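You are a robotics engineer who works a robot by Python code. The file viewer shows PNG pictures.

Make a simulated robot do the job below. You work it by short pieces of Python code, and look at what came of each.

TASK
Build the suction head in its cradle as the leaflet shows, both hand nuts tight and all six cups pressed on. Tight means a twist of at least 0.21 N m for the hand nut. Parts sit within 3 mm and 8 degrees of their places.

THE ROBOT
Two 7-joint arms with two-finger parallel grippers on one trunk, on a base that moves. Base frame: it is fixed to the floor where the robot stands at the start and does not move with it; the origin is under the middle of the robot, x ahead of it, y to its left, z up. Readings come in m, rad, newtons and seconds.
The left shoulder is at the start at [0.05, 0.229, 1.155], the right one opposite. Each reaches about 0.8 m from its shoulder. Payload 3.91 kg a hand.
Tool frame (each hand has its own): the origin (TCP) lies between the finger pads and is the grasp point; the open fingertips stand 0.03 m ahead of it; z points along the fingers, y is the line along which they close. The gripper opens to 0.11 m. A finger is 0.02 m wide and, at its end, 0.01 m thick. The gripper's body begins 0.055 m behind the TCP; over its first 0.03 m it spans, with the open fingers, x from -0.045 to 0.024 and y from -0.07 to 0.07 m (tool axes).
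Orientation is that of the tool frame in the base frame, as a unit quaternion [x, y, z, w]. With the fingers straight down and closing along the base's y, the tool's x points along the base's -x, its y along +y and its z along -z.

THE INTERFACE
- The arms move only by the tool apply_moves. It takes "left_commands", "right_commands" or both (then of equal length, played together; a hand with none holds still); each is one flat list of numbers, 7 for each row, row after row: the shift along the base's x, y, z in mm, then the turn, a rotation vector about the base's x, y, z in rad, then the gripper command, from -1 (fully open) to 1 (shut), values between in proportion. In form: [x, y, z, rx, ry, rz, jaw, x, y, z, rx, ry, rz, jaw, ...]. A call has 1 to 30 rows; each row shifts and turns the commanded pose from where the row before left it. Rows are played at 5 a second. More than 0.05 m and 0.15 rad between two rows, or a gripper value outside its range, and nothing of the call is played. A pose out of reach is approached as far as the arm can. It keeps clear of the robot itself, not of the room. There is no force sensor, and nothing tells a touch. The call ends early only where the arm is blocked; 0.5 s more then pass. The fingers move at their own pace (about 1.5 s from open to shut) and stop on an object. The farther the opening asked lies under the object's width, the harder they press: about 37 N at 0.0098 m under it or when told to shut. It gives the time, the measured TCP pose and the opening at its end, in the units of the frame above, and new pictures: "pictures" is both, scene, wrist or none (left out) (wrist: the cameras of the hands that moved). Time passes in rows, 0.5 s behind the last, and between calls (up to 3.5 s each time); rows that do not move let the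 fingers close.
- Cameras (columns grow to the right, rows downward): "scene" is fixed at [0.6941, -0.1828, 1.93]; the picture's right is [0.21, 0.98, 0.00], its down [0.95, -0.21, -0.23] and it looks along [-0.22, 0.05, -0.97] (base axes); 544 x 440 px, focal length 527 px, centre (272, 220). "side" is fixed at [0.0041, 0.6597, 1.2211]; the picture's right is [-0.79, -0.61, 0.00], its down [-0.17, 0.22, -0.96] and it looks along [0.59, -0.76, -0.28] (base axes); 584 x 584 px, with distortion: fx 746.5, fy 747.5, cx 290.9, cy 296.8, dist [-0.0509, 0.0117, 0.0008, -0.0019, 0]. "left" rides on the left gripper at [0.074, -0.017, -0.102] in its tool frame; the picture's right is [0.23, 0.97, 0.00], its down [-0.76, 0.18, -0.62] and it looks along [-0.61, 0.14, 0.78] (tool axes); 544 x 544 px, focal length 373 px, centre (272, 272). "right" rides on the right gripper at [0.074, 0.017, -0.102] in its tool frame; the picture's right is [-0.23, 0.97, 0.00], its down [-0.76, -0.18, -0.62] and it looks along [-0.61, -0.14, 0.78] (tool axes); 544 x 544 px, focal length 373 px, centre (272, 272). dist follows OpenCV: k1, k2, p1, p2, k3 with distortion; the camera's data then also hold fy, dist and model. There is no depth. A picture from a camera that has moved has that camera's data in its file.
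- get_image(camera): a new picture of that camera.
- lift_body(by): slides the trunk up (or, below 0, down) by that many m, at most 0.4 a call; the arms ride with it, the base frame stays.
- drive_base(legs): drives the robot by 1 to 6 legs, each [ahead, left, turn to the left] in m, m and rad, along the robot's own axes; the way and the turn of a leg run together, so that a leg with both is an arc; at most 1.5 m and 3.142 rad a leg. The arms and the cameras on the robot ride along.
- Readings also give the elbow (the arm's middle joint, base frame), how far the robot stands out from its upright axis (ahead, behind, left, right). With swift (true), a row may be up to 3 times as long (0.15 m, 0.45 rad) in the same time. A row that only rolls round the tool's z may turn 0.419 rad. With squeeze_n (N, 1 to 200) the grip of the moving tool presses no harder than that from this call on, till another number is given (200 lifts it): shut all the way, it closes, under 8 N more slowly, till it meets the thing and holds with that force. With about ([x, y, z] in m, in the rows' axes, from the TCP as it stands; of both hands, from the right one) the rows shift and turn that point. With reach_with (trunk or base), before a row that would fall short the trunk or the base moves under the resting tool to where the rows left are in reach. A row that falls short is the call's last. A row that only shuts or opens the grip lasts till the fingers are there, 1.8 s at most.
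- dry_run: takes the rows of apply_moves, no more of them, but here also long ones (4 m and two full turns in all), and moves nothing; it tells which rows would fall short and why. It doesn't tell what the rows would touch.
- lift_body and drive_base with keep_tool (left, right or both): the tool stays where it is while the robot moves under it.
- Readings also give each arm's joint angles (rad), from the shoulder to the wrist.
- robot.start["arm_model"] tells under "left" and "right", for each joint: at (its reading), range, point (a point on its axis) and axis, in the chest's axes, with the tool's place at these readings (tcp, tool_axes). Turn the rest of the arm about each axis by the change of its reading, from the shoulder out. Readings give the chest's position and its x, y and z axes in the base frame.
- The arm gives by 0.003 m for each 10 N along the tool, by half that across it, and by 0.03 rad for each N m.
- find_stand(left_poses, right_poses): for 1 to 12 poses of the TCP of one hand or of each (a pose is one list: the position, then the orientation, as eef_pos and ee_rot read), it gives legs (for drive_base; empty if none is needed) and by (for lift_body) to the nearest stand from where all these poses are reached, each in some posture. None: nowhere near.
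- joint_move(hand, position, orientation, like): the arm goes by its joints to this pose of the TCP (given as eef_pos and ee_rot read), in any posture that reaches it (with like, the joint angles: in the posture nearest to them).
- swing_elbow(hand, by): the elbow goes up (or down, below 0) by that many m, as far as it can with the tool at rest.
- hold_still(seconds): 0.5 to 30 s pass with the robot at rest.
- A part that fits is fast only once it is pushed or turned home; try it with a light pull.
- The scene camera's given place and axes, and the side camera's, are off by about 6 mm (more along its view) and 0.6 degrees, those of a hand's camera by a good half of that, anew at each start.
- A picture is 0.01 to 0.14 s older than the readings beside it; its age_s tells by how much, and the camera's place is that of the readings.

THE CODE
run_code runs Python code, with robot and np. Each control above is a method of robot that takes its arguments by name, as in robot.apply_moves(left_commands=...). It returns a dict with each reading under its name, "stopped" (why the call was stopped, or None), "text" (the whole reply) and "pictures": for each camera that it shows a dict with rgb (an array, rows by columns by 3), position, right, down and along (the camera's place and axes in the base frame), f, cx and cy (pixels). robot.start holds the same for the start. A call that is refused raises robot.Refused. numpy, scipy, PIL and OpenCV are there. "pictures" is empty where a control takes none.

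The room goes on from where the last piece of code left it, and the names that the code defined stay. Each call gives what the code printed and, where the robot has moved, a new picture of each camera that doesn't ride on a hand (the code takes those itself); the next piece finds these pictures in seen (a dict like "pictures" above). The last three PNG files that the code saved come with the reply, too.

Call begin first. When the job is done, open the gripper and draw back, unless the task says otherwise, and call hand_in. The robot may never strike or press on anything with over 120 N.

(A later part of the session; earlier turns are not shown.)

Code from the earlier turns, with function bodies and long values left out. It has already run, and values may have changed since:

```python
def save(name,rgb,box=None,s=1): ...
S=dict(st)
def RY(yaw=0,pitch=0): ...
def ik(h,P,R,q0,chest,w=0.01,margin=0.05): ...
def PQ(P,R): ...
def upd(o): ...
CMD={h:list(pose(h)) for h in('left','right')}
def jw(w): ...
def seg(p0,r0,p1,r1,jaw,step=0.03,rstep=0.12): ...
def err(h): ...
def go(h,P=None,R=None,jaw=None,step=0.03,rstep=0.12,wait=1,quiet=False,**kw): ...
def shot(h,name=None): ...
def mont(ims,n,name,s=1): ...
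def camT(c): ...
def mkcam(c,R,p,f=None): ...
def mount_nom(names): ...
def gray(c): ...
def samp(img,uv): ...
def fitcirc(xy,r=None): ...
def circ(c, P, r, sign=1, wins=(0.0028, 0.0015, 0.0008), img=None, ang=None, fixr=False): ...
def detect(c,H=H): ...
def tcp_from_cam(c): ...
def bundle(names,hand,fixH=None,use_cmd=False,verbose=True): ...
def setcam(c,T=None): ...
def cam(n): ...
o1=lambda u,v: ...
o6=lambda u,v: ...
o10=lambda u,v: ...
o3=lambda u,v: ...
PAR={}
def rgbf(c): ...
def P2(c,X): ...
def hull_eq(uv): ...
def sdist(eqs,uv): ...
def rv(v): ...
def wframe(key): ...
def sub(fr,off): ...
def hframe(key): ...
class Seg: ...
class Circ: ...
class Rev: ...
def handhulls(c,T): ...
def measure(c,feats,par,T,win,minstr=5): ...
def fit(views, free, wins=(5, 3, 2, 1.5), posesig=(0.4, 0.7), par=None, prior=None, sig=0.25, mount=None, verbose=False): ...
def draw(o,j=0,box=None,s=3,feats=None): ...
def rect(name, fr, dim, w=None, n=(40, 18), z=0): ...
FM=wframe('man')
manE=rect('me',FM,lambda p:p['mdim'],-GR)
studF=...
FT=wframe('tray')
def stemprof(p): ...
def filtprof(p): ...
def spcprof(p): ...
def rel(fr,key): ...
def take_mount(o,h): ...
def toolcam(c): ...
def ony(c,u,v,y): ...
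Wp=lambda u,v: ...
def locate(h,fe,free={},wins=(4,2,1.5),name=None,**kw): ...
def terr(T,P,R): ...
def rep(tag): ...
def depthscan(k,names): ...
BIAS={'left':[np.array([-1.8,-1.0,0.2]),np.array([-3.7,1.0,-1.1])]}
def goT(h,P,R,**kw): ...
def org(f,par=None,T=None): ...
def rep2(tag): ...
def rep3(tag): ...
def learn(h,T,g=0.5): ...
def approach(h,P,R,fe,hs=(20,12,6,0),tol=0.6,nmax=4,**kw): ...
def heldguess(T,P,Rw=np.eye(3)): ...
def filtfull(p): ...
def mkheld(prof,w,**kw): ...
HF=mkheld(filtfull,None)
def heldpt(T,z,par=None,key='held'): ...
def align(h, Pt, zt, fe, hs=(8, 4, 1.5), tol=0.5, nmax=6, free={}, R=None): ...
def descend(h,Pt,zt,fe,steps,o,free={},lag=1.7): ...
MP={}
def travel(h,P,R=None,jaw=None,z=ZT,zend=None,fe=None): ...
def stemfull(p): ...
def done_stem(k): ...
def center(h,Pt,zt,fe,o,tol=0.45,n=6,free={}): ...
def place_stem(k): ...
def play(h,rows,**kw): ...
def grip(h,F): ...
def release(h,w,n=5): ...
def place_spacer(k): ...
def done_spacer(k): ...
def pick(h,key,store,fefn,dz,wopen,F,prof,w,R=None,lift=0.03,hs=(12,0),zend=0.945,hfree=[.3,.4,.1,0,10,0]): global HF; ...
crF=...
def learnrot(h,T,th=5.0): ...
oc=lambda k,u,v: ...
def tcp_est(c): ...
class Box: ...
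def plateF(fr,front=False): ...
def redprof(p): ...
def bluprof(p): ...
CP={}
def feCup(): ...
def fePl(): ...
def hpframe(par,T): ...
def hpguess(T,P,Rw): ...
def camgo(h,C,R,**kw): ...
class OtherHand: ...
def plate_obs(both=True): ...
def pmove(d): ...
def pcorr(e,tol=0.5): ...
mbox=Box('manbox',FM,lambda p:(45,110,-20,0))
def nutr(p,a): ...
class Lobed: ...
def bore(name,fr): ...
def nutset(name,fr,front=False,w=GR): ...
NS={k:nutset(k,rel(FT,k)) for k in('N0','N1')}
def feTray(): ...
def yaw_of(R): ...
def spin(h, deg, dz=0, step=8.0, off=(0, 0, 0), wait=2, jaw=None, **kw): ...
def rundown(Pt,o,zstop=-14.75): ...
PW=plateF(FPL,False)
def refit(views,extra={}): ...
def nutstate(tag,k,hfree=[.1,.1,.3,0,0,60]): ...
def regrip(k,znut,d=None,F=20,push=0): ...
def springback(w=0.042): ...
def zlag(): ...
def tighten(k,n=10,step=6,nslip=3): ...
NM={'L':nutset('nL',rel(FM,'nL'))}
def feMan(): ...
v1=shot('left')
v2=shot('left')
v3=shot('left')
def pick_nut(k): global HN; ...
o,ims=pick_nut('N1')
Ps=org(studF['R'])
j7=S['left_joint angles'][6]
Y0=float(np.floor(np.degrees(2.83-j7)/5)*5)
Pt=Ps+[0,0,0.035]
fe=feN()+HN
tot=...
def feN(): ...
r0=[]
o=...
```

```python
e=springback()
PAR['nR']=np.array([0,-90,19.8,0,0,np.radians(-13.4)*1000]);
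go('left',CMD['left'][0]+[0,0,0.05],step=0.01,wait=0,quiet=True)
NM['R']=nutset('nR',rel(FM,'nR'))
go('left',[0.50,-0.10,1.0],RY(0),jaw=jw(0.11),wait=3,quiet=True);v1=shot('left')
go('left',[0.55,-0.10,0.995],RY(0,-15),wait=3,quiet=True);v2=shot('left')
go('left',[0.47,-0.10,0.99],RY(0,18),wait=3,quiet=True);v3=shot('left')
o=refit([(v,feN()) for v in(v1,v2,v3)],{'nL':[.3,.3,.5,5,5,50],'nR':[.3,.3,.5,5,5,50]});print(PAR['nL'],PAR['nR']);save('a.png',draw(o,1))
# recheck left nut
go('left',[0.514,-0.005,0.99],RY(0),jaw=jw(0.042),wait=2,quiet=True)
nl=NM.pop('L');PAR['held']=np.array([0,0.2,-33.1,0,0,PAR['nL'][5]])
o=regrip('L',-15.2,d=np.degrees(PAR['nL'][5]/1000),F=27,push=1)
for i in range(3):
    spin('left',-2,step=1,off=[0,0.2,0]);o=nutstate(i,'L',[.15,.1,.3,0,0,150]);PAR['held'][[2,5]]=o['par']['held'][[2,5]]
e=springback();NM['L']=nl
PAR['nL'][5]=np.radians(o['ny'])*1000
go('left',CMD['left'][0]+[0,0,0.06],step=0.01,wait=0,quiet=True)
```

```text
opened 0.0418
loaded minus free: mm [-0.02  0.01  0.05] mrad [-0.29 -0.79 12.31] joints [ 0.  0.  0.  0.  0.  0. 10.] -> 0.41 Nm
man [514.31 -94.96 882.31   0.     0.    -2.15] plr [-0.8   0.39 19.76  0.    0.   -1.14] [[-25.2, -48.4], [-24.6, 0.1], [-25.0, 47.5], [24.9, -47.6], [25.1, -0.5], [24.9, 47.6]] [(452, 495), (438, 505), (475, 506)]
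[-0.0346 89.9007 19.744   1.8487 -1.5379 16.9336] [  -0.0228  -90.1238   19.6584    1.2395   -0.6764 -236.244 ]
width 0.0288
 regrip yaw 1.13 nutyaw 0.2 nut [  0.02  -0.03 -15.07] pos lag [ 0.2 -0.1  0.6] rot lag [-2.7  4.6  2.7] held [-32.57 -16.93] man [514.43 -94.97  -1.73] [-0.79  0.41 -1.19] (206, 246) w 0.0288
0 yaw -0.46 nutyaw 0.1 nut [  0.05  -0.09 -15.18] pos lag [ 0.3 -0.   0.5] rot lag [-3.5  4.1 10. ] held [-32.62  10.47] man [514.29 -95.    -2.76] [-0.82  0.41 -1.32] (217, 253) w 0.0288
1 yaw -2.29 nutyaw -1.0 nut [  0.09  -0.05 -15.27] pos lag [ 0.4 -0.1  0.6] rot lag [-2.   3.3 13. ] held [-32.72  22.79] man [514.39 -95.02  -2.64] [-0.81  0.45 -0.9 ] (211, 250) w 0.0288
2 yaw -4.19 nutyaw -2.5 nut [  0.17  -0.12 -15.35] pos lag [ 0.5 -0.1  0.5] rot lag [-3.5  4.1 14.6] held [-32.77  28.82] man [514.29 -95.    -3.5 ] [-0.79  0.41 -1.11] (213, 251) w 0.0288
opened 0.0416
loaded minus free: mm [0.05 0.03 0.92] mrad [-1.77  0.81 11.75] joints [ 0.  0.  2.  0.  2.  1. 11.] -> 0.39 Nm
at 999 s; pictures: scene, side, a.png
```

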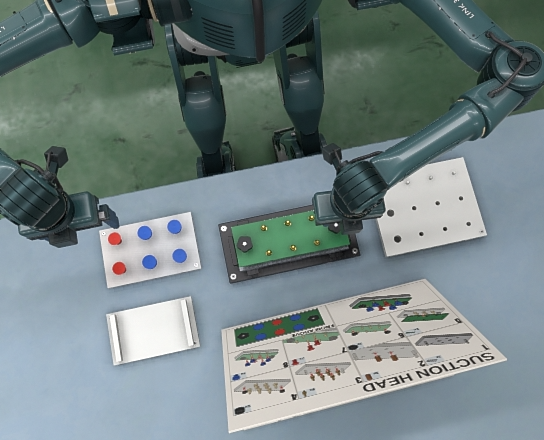

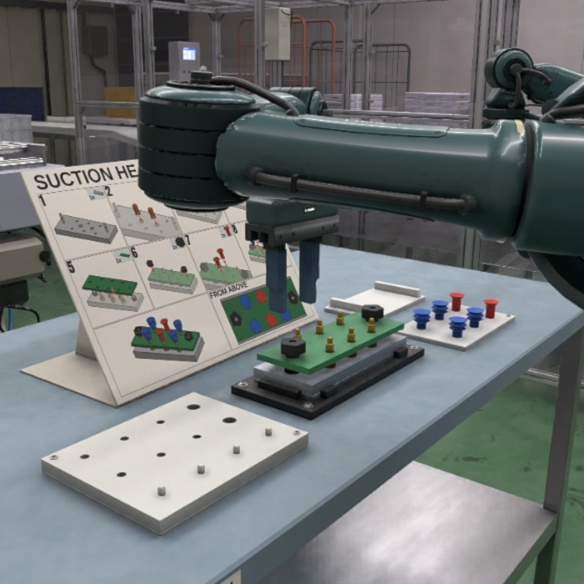

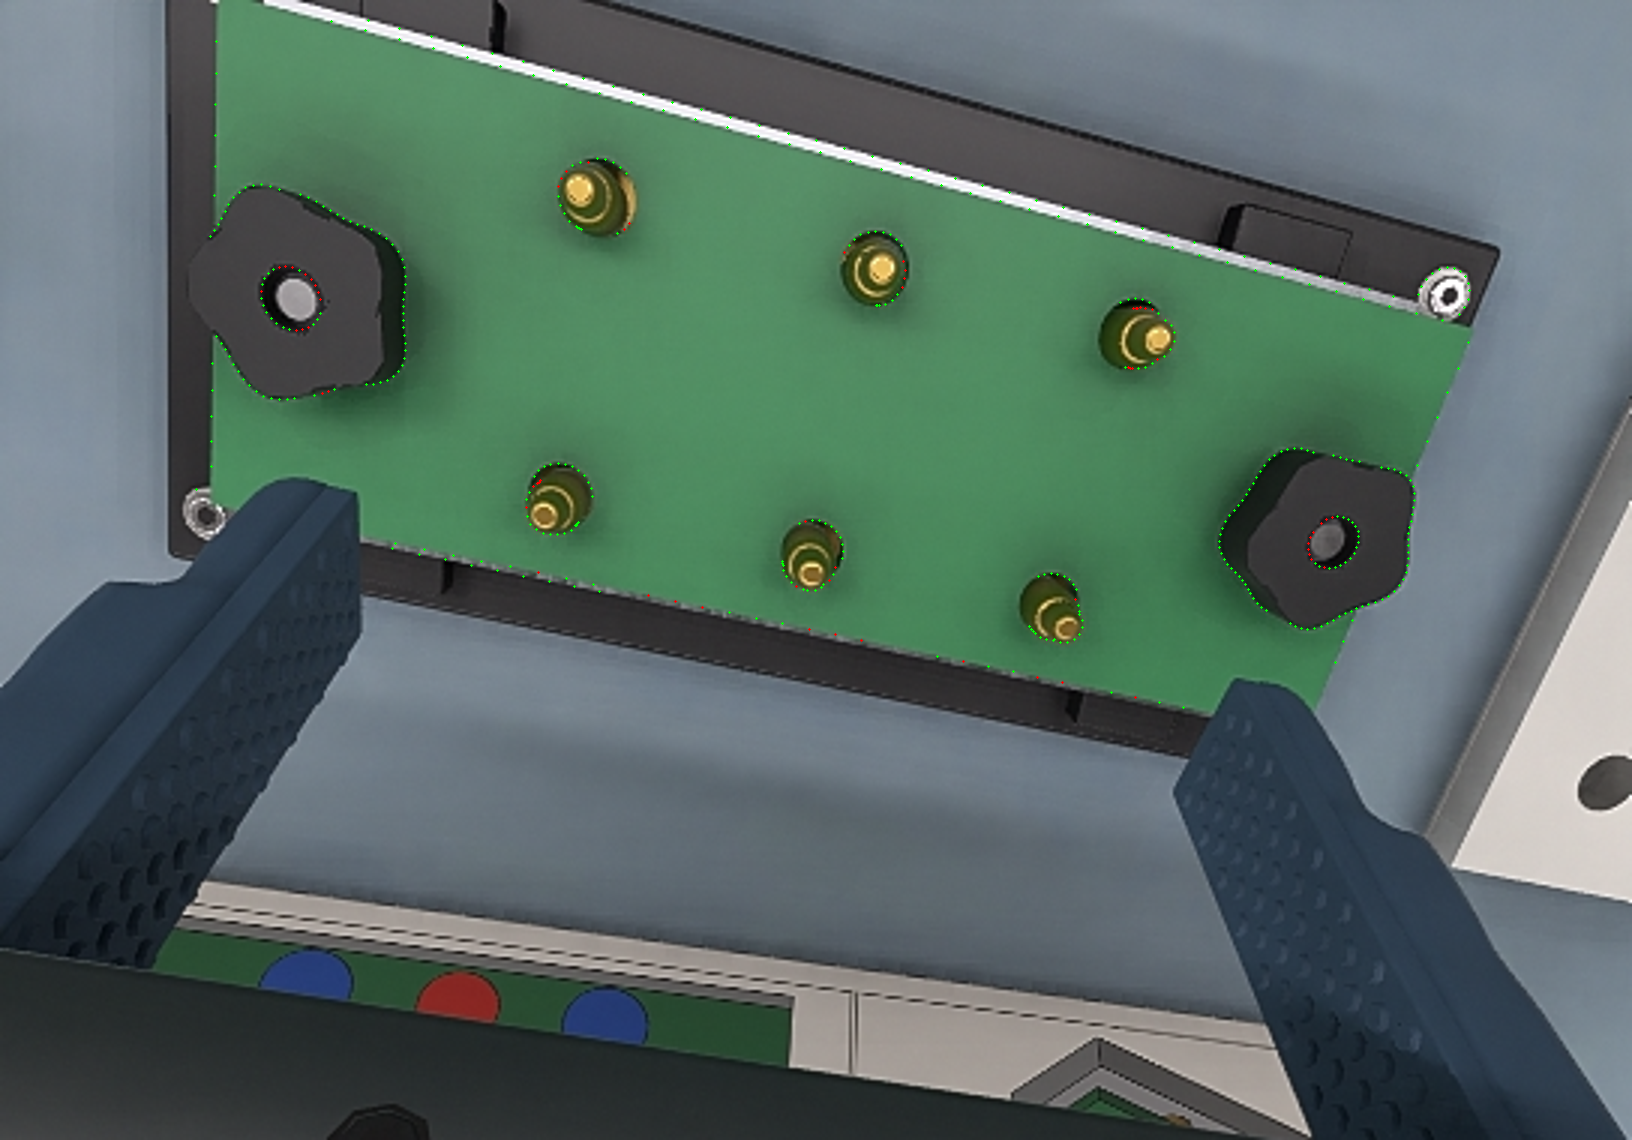

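```python
go('left',[0.45,0.18,1.13],RY(0),jaw=-1)
go('right',[0.50,-0.10,1.0],RY(0),jaw=-1,wait=3);v1=shot('right')
go('right',[0.55,-0.10,0.995],RY(0,-15),wait=3,quiet=True);v2=shot('right')
go('right',[0.47,-0.10,0.99],RY(0,18),wait=3,quiet=True);v3=shot('right')
go('right',[0.50,-0.10,1.0],RY(-60),wait=3,quiet=True);v4=shot('right')
o=refit([(v,feMan()) for v in(v1,v2,v3,v4)],{'nL':[.3,.3,.5,0,0,50],'nR':[.3,.3,.5,0,0,50]});print(PAR['nL'],PAR['nR'],o['dT'])
go('right',[0.50,-0.25,1.0],RY(0),quiet=True)
def pickcup(k,F=25):
    global HF
    h='right';R=RY(0);red=k[0]=='r';P0=org(CP[k]);P=P0+[0,0.00048,(29.5+(12 if red else 10.5))*1e-3]
    travel(h,P,R,jaw=jw(0.038),zend=0.945,fe=feCup())
    approach(h,P,R,feCup(),hs=(22,10,0))
    grip(h,F)
    o=locate(h,feCup(),{k:[.5,.5,.05,10,10,0]});i1=draw(o,box=(190,130,370,330),s=4);print('in tray',o['par'][k].round(2))
    P1,R1=CP[k].fr(o['par']);PAR['held']=heldguess(o['T'][0],P1,R1);print('guess',PAR['held'].round(2))
    del CP[k]
    go(h,CMD[h][0]+[0,0,0.018],step=0.003,wait=2,quiet=True)
    HF=mkheld(redprof if red else bluprof,None)
    o=locate(h,feCup()+[HF],{'held':[.5,.3,.1,10,25,0]},wins=(4,3,2,1.5));print('held',o['par']['held'].round(2),o['sd']['held'].round(2),'width',S[h+'_gripper_width'])
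    PAR['held']=o['par']['held']
    return o,[i1,draw(o,box=(190,130,370,330),s=4)]
o,ims=pickcup('r1')
mont(ims,2,'a.png');save('b.png',robot.get_image(camera='side')['pictures']['side']['rgb'],(400,250,530,350),8)
```

```text
left at [0.45 0.18 1.13] err mm [-2.8  3.1 14.1] mrad [-8.  6. -2.] w 0.1101
right at [ 0.5 -0.1  1. ] err mm [0.4 1.2 0.7] mrad [-0.  4.  2.] w 0.1098
man [514.17 -94.91 882.31   0.     0.    -2.36] plr [-0.69  0.46 19.69  0.    0.   -0.98] [[-25.1, -48.4], [-24.9, 0.1], [-24.9, 47.6], [25.0, -47.5], [25.0, -0.4], [25.0, 47.7]] [(445, 486), (430, 496), (455, 497), (402, 434)]
[  0.053   90.0172  19.6697   1.8487  -1.5379 -41.7657] [   0.0922  -90.1503   19.5156    1.2395   -0.6764 -237.4022] [array([ 0.3049, -0.5923,  0.2791, -0.3688, -0.3345, -0.5281]), array([-0.1865, -0.5649,  0.2068, -0.1316,  0.0654, -0.1389]), array([ 0.3138, -0.3741,  0.1038, -0.2604, -0.0923, -0.094 ]), array([ 0.3179,  0.1521, -0.3242, -0.5193, -0.1743,  0.4508])]
travel bias [1.84 0.86 1.68] [0. 0. 0.] (288, 289) [ 0.3 -0.1 -0.5 -0.2 -0.8 -0.5]
 dz 22 err [-0.58 -0.28 -0.7 ] [ 2.6  0.8 -1.5] (241, 247)
 dz 10 err [ 0.19  0.36 -0.88] [ 2.2  0.8 -1.6] (226, 239)
 dz 0 err [ 0.25  1.19 -0.15] [ 2.2  0.2 -2.2] (217, 232)
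 dz 0 err [ 0.01  0.17 -0.3 ] [ 2.7  0.1 -1.3] (227, 240)
width 0.0244
in tray [ 29.87 -59.64   0.01   7.06   0.95   0.  ]
guess [ -0.02  -0.32 -41.27   4.22   0.73   2.72]
held [ -0.06  -0.25 -41.24   7.43   3.28   2.72] [0.08 0.05 0.09 2.98 3.23 0.  ] width 0.0244
at 1023 s; pictures: scene, side, a.png, b.png
```

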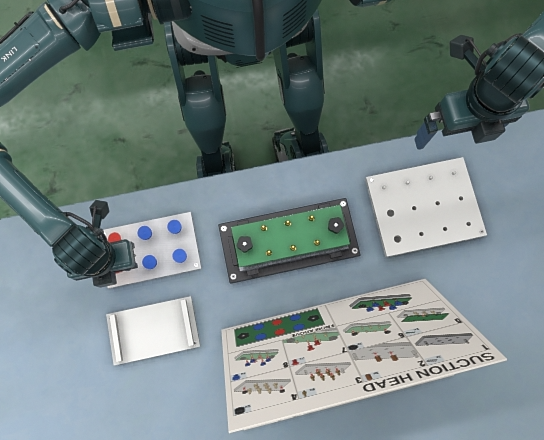

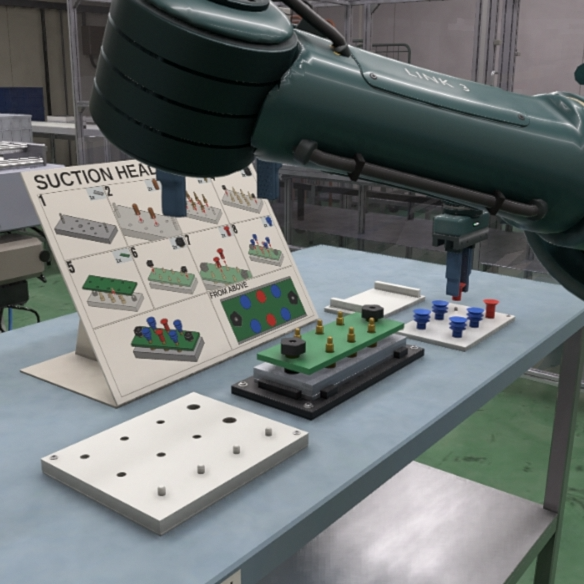

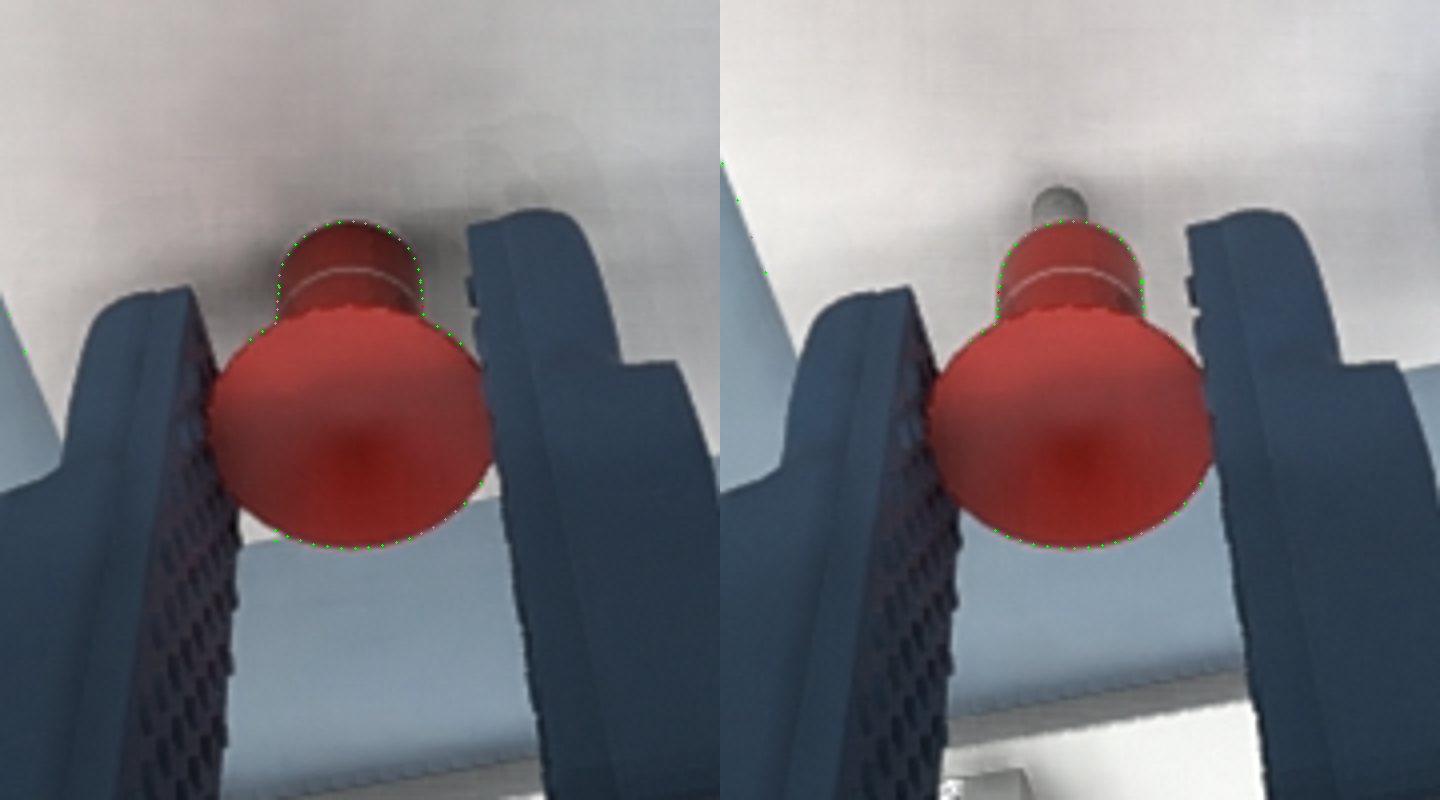

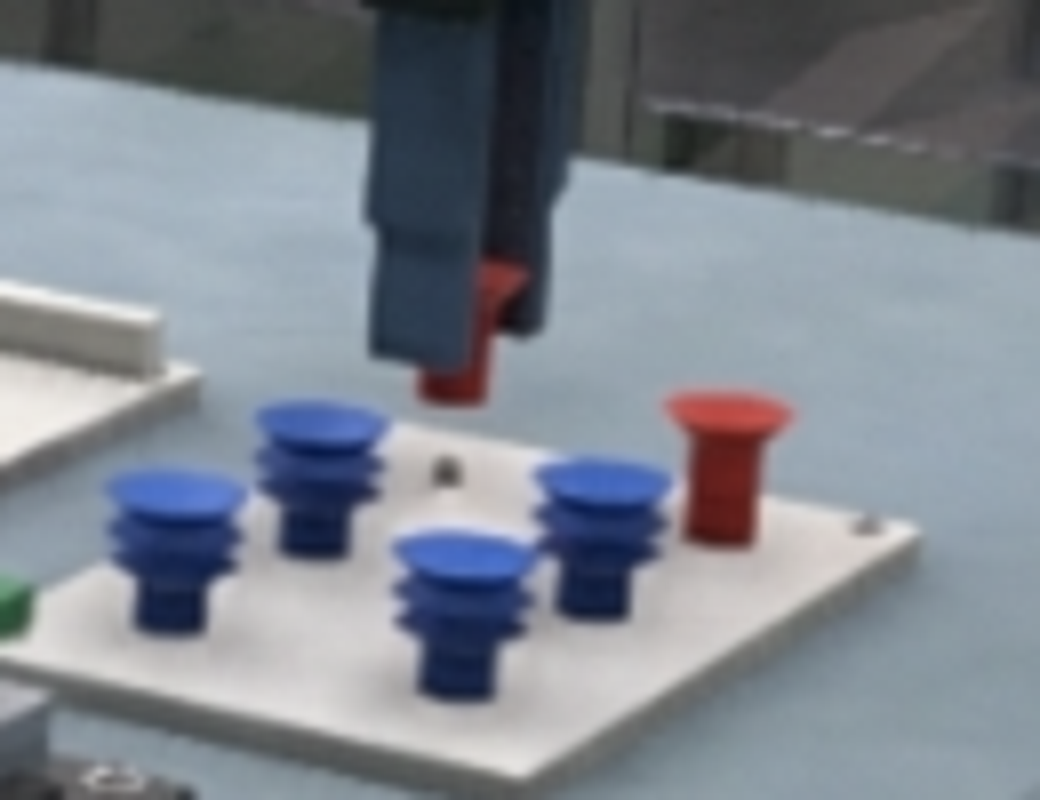

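```python
HFREE={'held':[.05,.05,1.0,3,15,0]}
def cup_over(k):
    Pt=org(MP[k])+[0,0,0.038];fe=feMan()+[HF]
    travel('right',Pt,z=1.005,zend=0.985,fe=fe)
    o=locate('right',fe,{'held':[.3,.2,.1,5,15,0]});print('held',o['par']['held'].round(2));PAR['held']=o['par']['held']
    o=align('right',Pt,0,fe,hs=(9,4,1.5),tol=0.5)
    return o,Pt,fe
o,Pt,fe=cup_over('b1');i1=draw(o,s=1.5)
o,ok=descend('right',Pt,0,fe,[0,-1.5,-3,-4,-5,-6,-7,-8,-9,-10,-11],o,free=HFREE,lag=2.2)
mont([i1,draw(o,s=1.5)],2,'a.png');save('b.png',robot.get_image(camera='side')['pictures']['side']['rgb'],(270,270,400,370),8)
```

```text
travel bias [2.   0.16 1.04] [0. 0. 0.] (447, 525) [ 1.  -0.1 -0.3 -0.8  0.   0.4]
held [ -0.04  -0.24 -41.22   7.62   1.82   2.72]
 hover 9 tip [-1.58  0.82  8.97] rot [ 2.2  0.2 -1.5] (407, 498) 
 hover 4 tip [0.04 0.62 3.83] rot [ 2.2  0.7 -1.5] (386, 480) 
 hover 1.5 tip [-0.04  0.6   1.66] rot [ 2.2  0.5 -1.5] (370, 475) 
 hover 1.5 tip [-0.01  0.61  0.66] rot [ 2.2  0.7 -1.4] (377, 473) 
 hover 1.5 tip [1.01 0.42 1.62] rot [ 1.2  1.2 -2. ] (378, 469) 
 hover 1.5 tip [ 0.77 -0.51  1.7 ] rot [ 2.5  0.7 -1.2] (368, 470) 
 hover 1.5 tip [ 0.77 -0.59  1.67] rot [ 2.4  0.7 -1.5] (366, 468) 
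 hover 1.5 tip [-0.03  0.55  0.56] rot [ 2.6  1.3 -1.4] (380, 476) 
 hover 1.5 tip [0.01 0.63 1.58] rot [ 2.5  1.3 -1.4] (372, 475) 
 not within tol
 down 0 tip [-0.27 -0.34  0.66] rot [ 2.7  0.8 -1.4] (372, 468) [ -0.05  -0.25 -41.12   7.77  -0.77   2.72]
 down -1.5 tip [-0.11 -0.03 -0.62] rot [ 2.5  1.  -1.7] (360, 465) [ -0.05  -0.24 -41.15   7.55   0.2    2.72]
 down -3 tip [-0.13 -0.02 -2.12] rot [ 2.9  1.  -1.8] (355, 453) [ -0.05  -0.25 -41.15   7.76  -0.29   2.72]
 down -4 tip [-0.14  0.02 -2.92] rot [ 2.4 -0.2 -1.7] (356, 448) [ -0.05  -0.25 -41.14   7.69  -0.59   2.72]
 down -5 tip [-0.16  0.02 -3.18] rot [ 2.2 -0.6 -1.7] (359, 447) [ -0.05  -0.25 -41.14   7.89  -0.43   2.72]
 down -6 tip [-0.17  0.03 -3.27] rot [ 2.2 -0.7 -1.7] (361, 444) [ -0.05  -0.25 -41.13   7.86  -0.6    2.72]
 LAG
at 1040 s; pictures: scene, side, a.png, b.png
```

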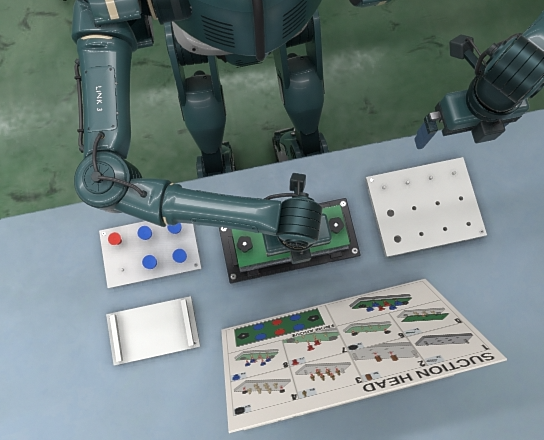

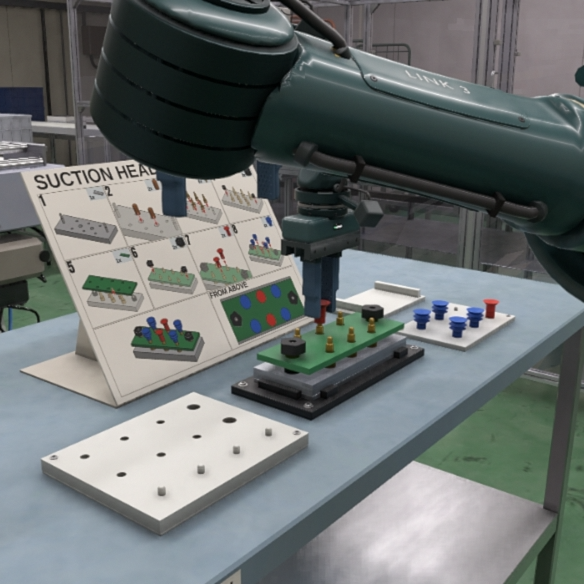

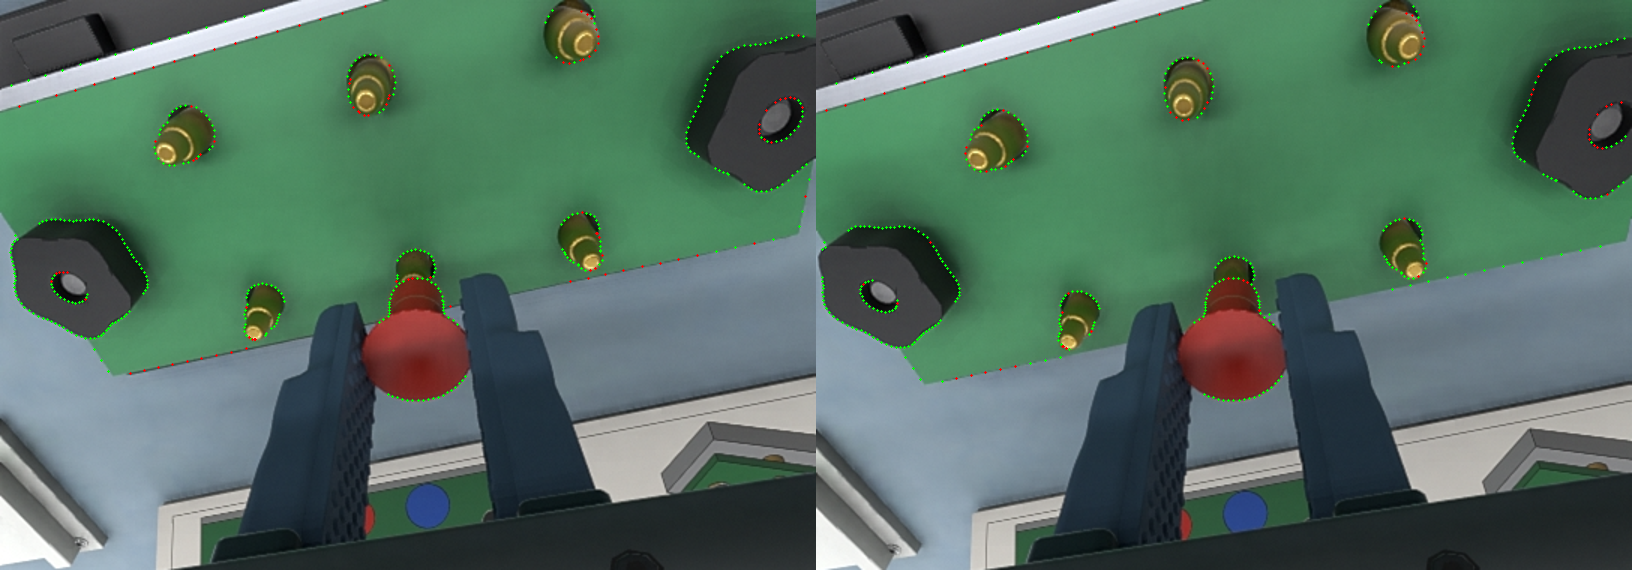

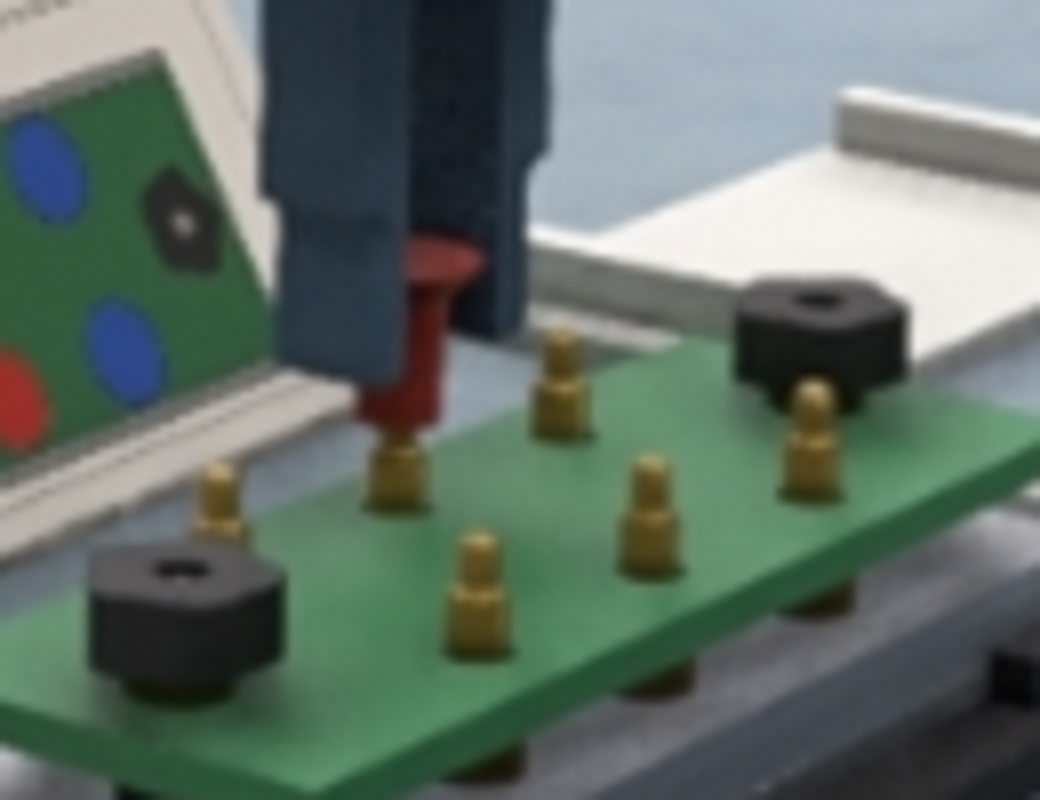

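```python
def press(h,Pt,fe,n=14,maxlag=8.0,step=1.0,free=HFREE,zgoal=-9.0):
    for i in range(n):
        go(h,CMD[h][0]+[0,0,-step*1e-3],wait=2,quiet=True)
        o=locate(h,fe,free);e=(heldpt(o['T'][0],0,o['par'])-Pt)*1000;lag=(o['T'][0][0][2]-CMD[h][0][2])*1000-BIAS[h][0][2]
        print(' press tip',e.round(2),'lag %.1f'%lag,'held',o['par']['held'].round(1),o['n'][0],'w',S[h+'_gripper_width'])
        slip=o['par']['held'][2]-PAR['held'][2];o['e']=e
        if lag>maxlag or abs(slip)>1.2 or abs(o['par']['held'][4])>60: break
    return o
o=press('right',Pt,fe)
save('a.png',draw(o,s=2));save('b.png',robot.get_image(camera='side')['pictures']['side']['rgb'],(270,270,400,370),8)
```

```text
press tip [-0.26  0.09 -4.12] lag 2.8 held [ -0.1  -0.3 -41.1   7.9  -0.8   2.7] (339, 434) w 0.0244
 press tip [-0.23  0.01 -4.5 ] lag 3.4 held [ -0.1  -0.2 -41.1   7.7  -1.3   2.7] (351, 434) w 0.0244
 press tip [-0.21  0.11 -5.17] lag 3.8 held [ -0.1  -0.2 -41.1   7.8  -1.1   2.7] (350, 431) w 0.0244
 press tip [-0.21  0.11 -7.3 ] lag 2.6 held [ -0.1  -0.2 -41.    7.7  -2.1   2.7] (345, 419) w 0.0244
 press tip [-0.2   0.12 -7.63] lag 3.3 held [ -0.   -0.2 -41.    7.7  -2.1   2.7] (331, 423) w 0.0244
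 press tip [-0.19  0.15 -8.36] lag 3.6 held [ -0.1  -0.2 -41.1   7.3  -1.7   2.7] (334, 421) w 0.0244
 press tip [-0.18  0.17 -8.45] lag 4.5 held [ -0.1  -0.2 -41.1   7.3  -2.4   2.7] (330, 418) w 0.0244
 press tip [-0.16  0.2  -8.64] lag 5.3 held [ -0.   -0.2 -41.1   7.4  -2.3   2.7] (333, 420) w 0.0244
 press tip [-0.13  0.21 -8.79] lag 6.1 held [ -0.1  -0.3 -41.1   7.5  -1.9   2.7] (330, 417) w 0.0244
 press tip [-0.09  0.27 -8.94] lag 7.0 held [ -0.1  -0.3 -41.1   7.5  -1.5   2.7] (341, 421) w 0.0244
 press tip [-0.06  0.28 -9.04] lag 7.9 held [ -0.1  -0.3 -41.1   7.6  -0.    2.7] (332, 418) w 0.0244
 press tip [-0.12  0.37 -9.11] lag 8.9 held [ -0.1  -0.3 -41.1   7.7   0.    2.7] (333, 420) w 0.0244
at 1048 s; pictures: scene, side, a.png, b.png
```

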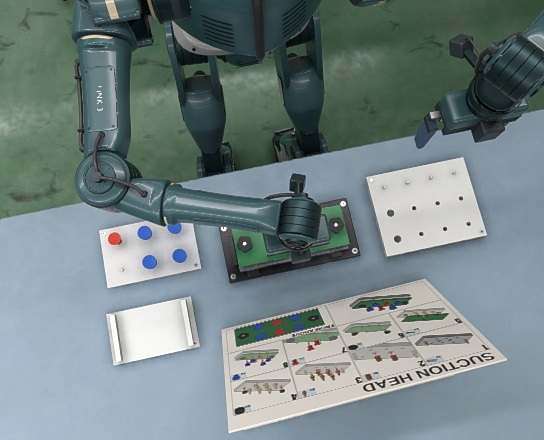

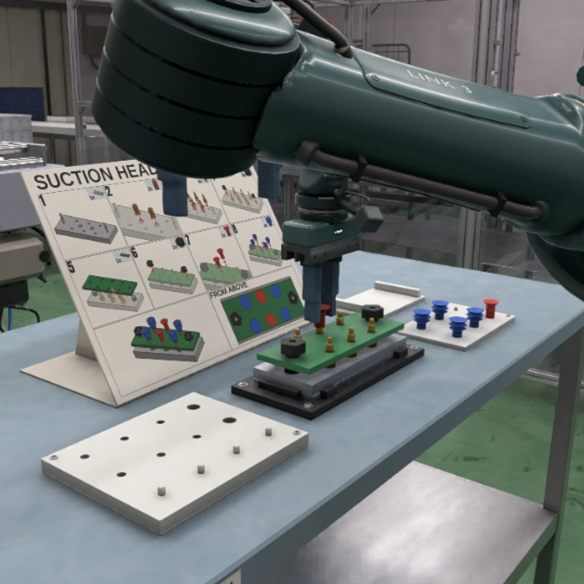

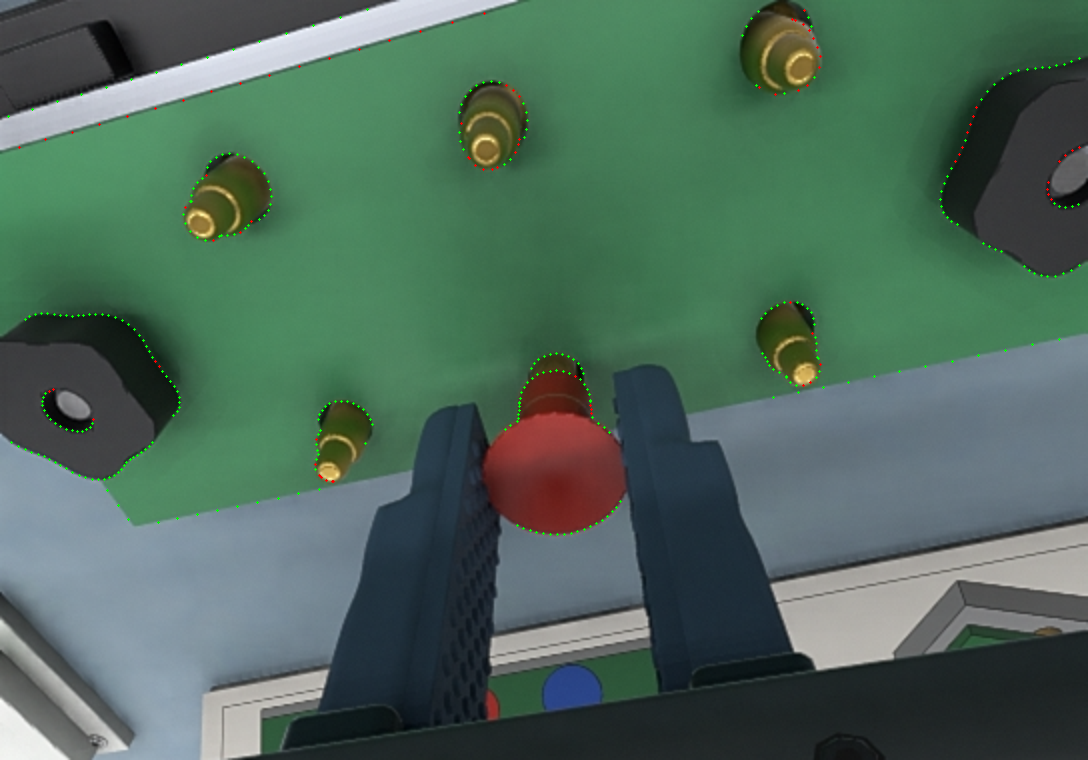

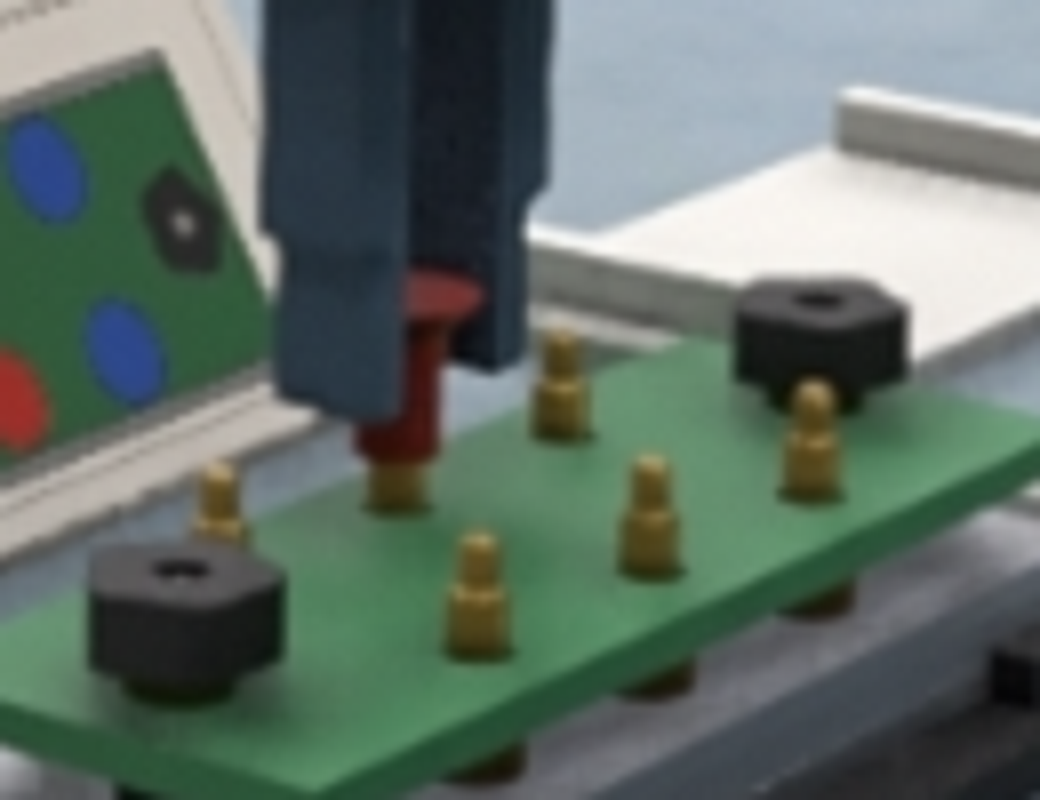

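```python
def meas(h,Pt,fe,free=HFREE,tag=''):
    o=locate(h,fe,free);e=(heldpt(o['T'][0],0,o['par'])-Pt)*1000;lag=(o['T'][0][0][2]-CMD[h][0][2])*1000-BIAS[h][0][2]
    print(tag,'tip',e.round(2),'lag %.1f'%lag,'held',o['par']['held'].round(1),o['n'][0],'w',S[h+'_gripper_width']);o['e']=e;o['lag']=lag
    return o
o=meas('right',Pt,fe)
for dz in (3,3):
    go('right',CMD['right'][0]+[0,0,dz*1e-3],wait=2,quiet=True,step=0.003);o=meas('right',Pt,fe,tag='up%d'%dz)
mont([draw(o,box=(190,130,370,330),s=4)],1,'a.png')
```

```text
tip [-0.12  0.36 -9.13] lag 8.9 held [ -0.1  -0.3 -41.1   7.7   0.1   2.7] (337, 422) w 0.0244
up3 tip [-0.05  0.29 -9.16] lag 5.8 held [ -0.1  -0.3 -41.1   7.6   0.2   2.7] (326, 418) w 0.0244
up3 tip [-0.17  0.27 -9.1 ] lag 2.9 held [ -0.1  -0.2 -41.1   7.5  -0.5   2.7] (332, 417) w 0.0244
at 1049 s; pictures: scene, side, a.png
```

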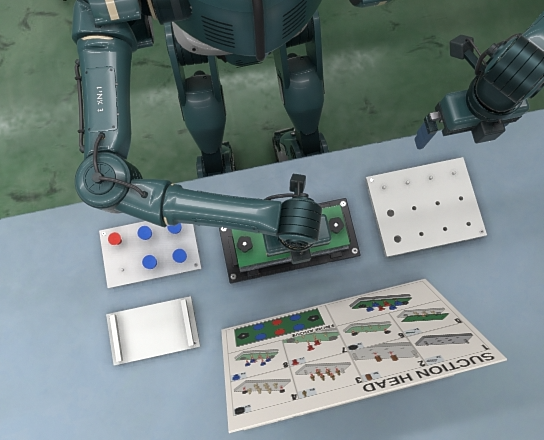

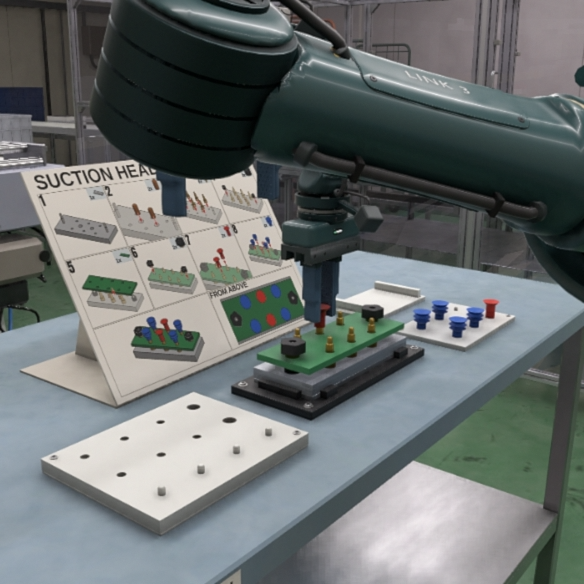

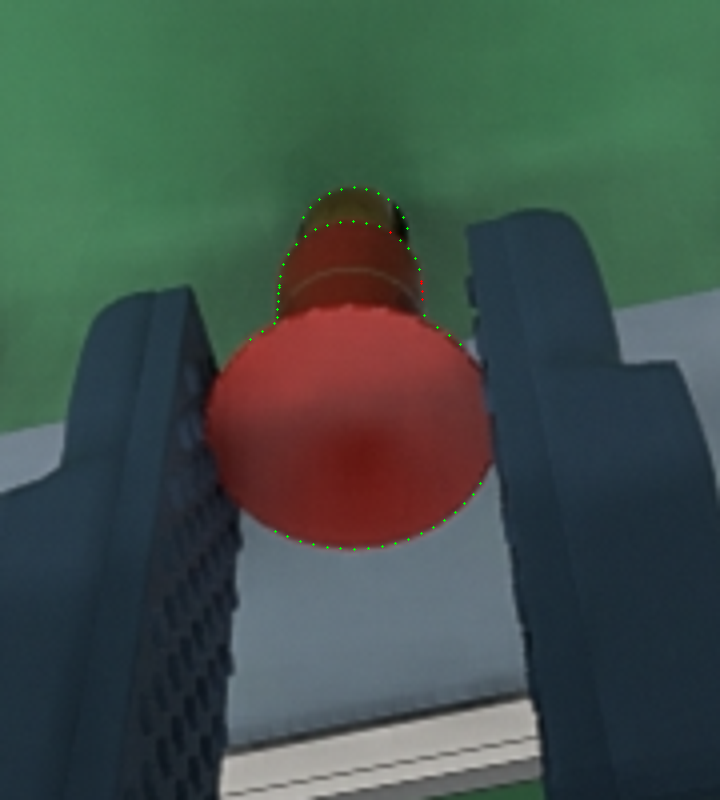

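```python
for dz in (3,1,1):
    go('right',CMD['right'][0]+[0,0,dz*1e-3],wait=2,quiet=True,step=0.003);o=meas('right',Pt,fe,tag='up%d'%dz)
    if o['lag']<-1.2 or o['e'][2]>-8.6: break
mont([draw(o,box=(190,130,370,330),s=4)],1,'a.png')
```

```text
up3 tip [-0.34  0.24 -8.71] lag 0.2 held [ -0.1  -0.2 -41.    7.2  -2.8   2.7] (337, 419) w 0.0244
up1 tip [-0.34  0.25 -8.42] lag -0.6 held [ -0.   -0.2 -41.    7.4  -3.6   2.7] (334, 421) w 0.0244
at 1051 s; pictures: scene, side, a.png
```

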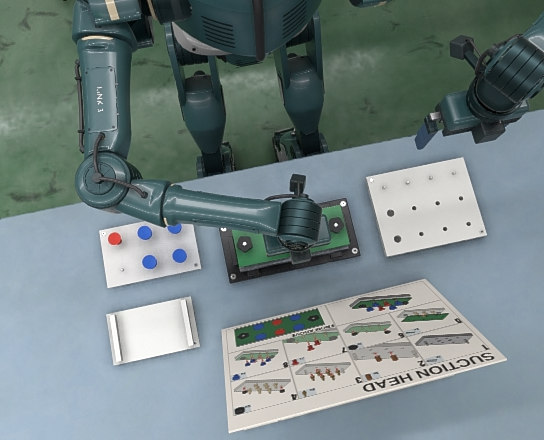

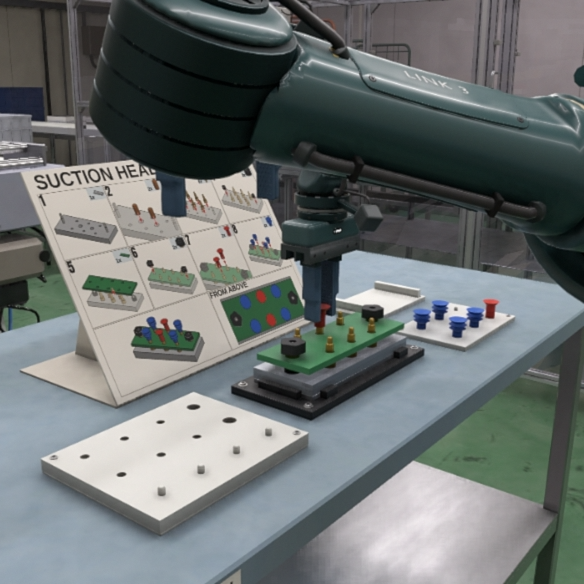

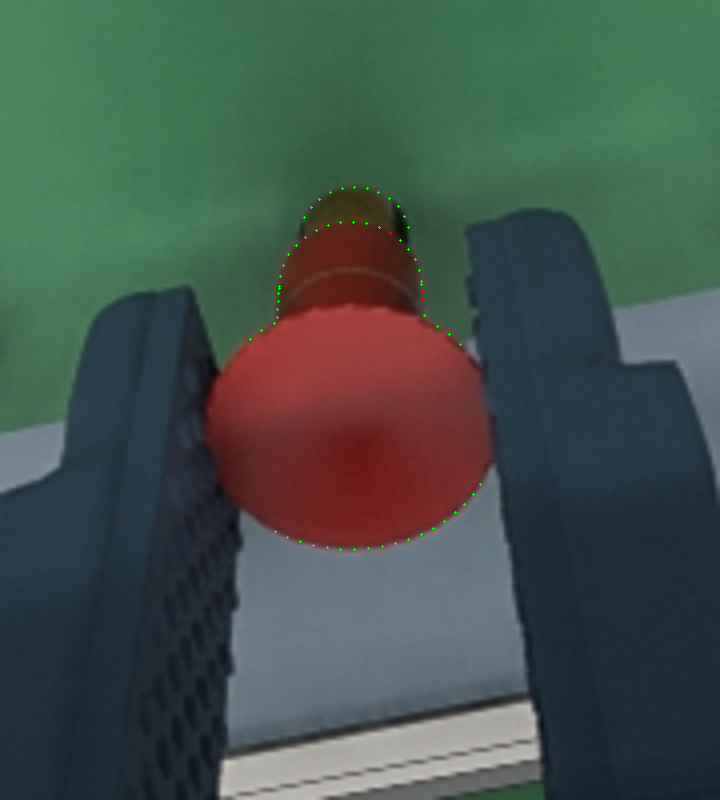

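```python
go('right',CMD['right'][0]+[0,0,1e-3],wait=2,quiet=True,step=0.003);o=meas('right',Pt,fe,tag='up1')
i1=draw(o,box=(220,150,340,270),s=6)
go('right',CMD['right'][0]+[0,0,0.],wait=5,quiet=True,step=0.003);o=meas('right',Pt,fe,tag='wait')
for dz in (-2,-2,-2,-2):
    go('right',CMD['right'][0]+[0,0,dz*1e-3],wait=2,quiet=True,step=0.003);o=meas('right',Pt,fe,tag='dn%d'%dz)
mont([i1,draw(o,box=(220,150,340,270),s=6)],2,'a.png')
```

```text
up1 tip [-0.4   0.25 -8.2 ] lag -1.4 held [ -0.   -0.2 -40.9   7.5  -5.    2.7] (336, 419) w 0.0244
wait tip [-0.54  0.27 -8.14] lag -1.4 held [ -0.   -0.2 -40.9   7.6  -5.6   2.7] (337, 419) w 0.0244
dn-2 tip [-0.63  0.32 -8.05] lag 0.6 held [ -0.   -0.2 -40.8   7.7  -7.    2.7] (339, 418) w 0.0244
dn-2 tip [-0.6   0.32 -8.04] lag 2.6 held [ -0.   -0.2 -40.8   7.7  -7.1   2.7] (340, 417) w 0.0244
dn-2 tip [-0.58  0.41 -8.14] lag 4.6 held [ -0.   -0.2 -40.9   7.5  -6.6   2.7] (335, 420) w 0.0244
dn-2 tip [-0.63  0.37 -8.37] lag 6.3 held [ -0.   -0.2 -40.8   7.6  -6.3   2.7] (333, 420) w 0.0244
at 1056 s; pictures: scene, side, a.png
```

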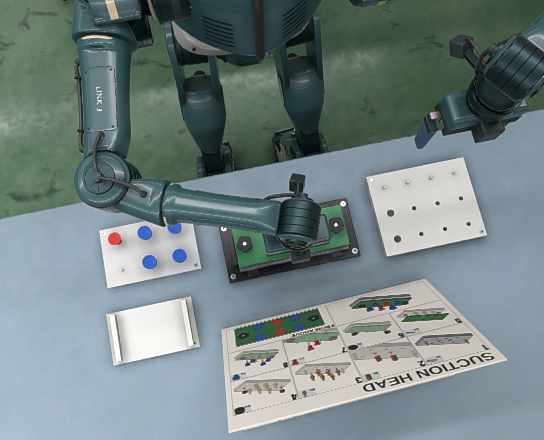

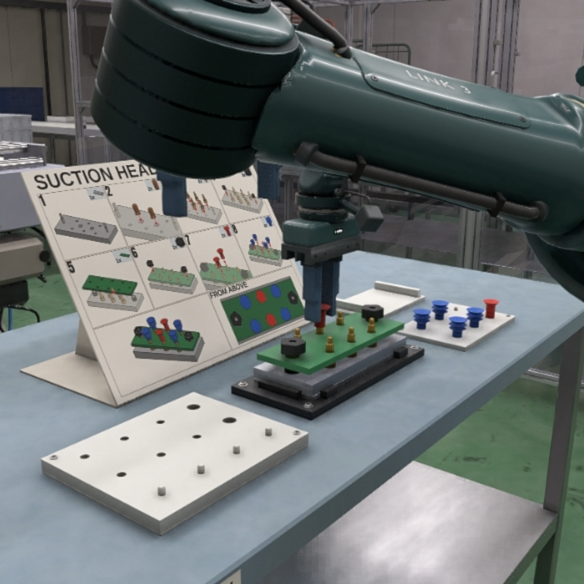

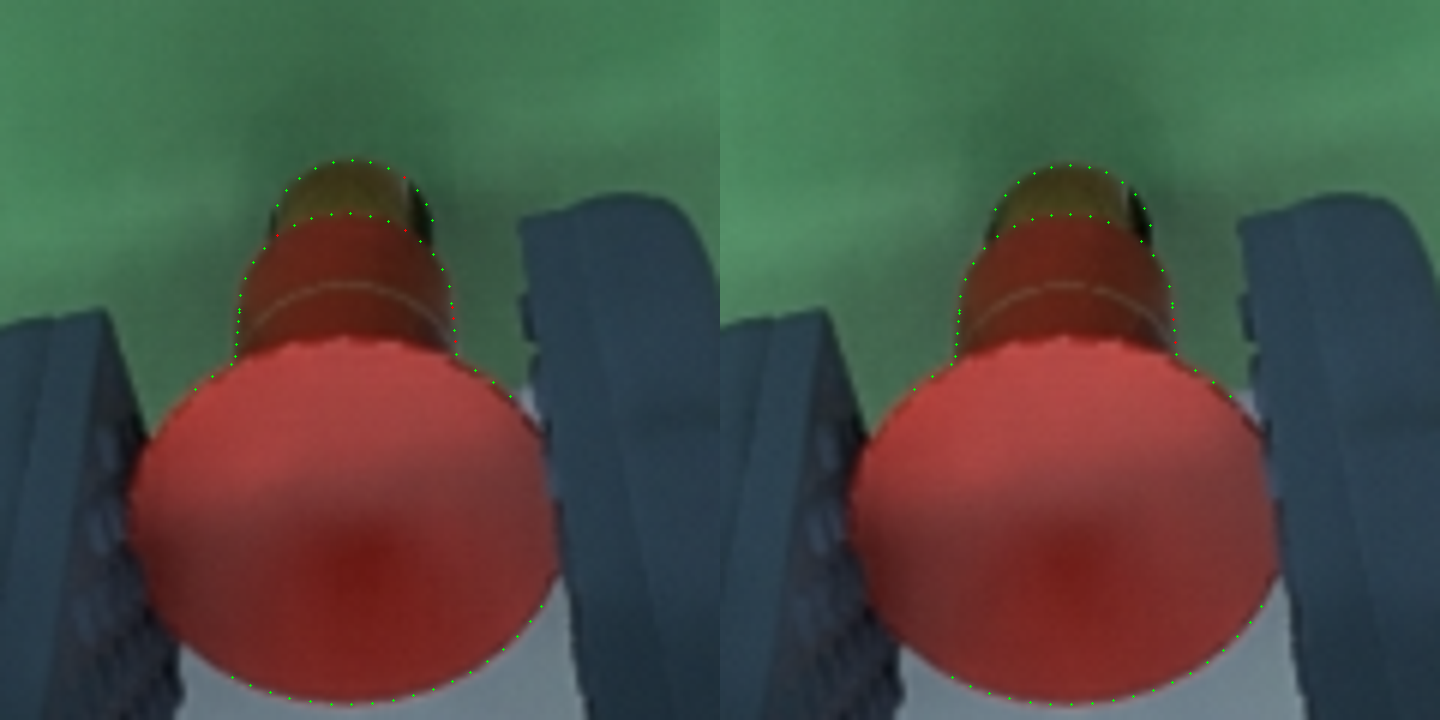

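```python
for i in range(6):
    go('right',CMD['right'][0]+[0,0,-1e-3],wait=2,quiet=True,step=0.003);o=meas('right',Pt,fe,tag='dn');print('   ',S['right_eef_pos'],CMD['right'][0],S['chest position'],S['stopped'])
    if o['lag']>10.5 or abs(o['par']['held'][2]-PAR['held'][2])>1.2: break
mont([draw(o,box=(220,150,340,270),s=6)],1,'a.png')
```

```text
dn tip [-0.63  0.37 -8.55] lag 7.2 held [ -0.   -0.2 -40.9   7.8  -6.4   2.7] (336, 421) w 0.0244
    [0.5402, -0.0945, 0.9524] [ 0.5372 -0.0966  0.9454] [0.0602, -0.0896, 1.1564] None
dn tip [-0.62  0.39 -8.65] lag 8.1 held [ -0.   -0.2 -40.9   7.9  -5.9   2.7] (335, 419) w 0.0244
    [0.5394, -0.0958, 0.9525] [ 0.5372 -0.0966  0.9444] [0.06, -0.0896, 1.1564] None
dn tip [-0.57  0.51 -8.8 ] lag 8.9 held [ -0.   -0.2 -40.9   8.   -5.7   2.7] (341, 420) w 0.0244
    [0.5395, -0.0956, 0.9524] [ 0.5372 -0.0966  0.9434] [0.06, -0.0897, 1.1563] None
dn tip [-0.52  0.58 -8.86] lag 9.9 held [ -0.   -0.2 -40.9   8.2  -5.3   2.7] (333, 423) w 0.0244
    [0.5395, -0.0955, 0.9524] [ 0.5372 -0.0966  0.9424] [0.0598, -0.0898, 1.1563] None
dn tip [-0.23  1.14 -9.12] lag 10.5 held [ -0.   -0.3 -40.8   8.5  -3.6   2.7] (313, 416) w 0.0244
    [0.5404, -0.094, 0.9517] [ 0.5372 -0.0966  0.9414] [0.0597, -0.0897, 1.1563] None
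dn tip [-0.19  1.17 -9.14] lag 11.5 held [ -0.   -0.3 -40.7   8.   -3.8   2.7] (306, 417) w 0.0244
    [0.5404, -0.094, 0.9516] [ 0.5372 -0.0966  0.9404] [0.0591, -0.0892, 1.1562] None
at 1060 s; pictures: scene, side, a.png
```

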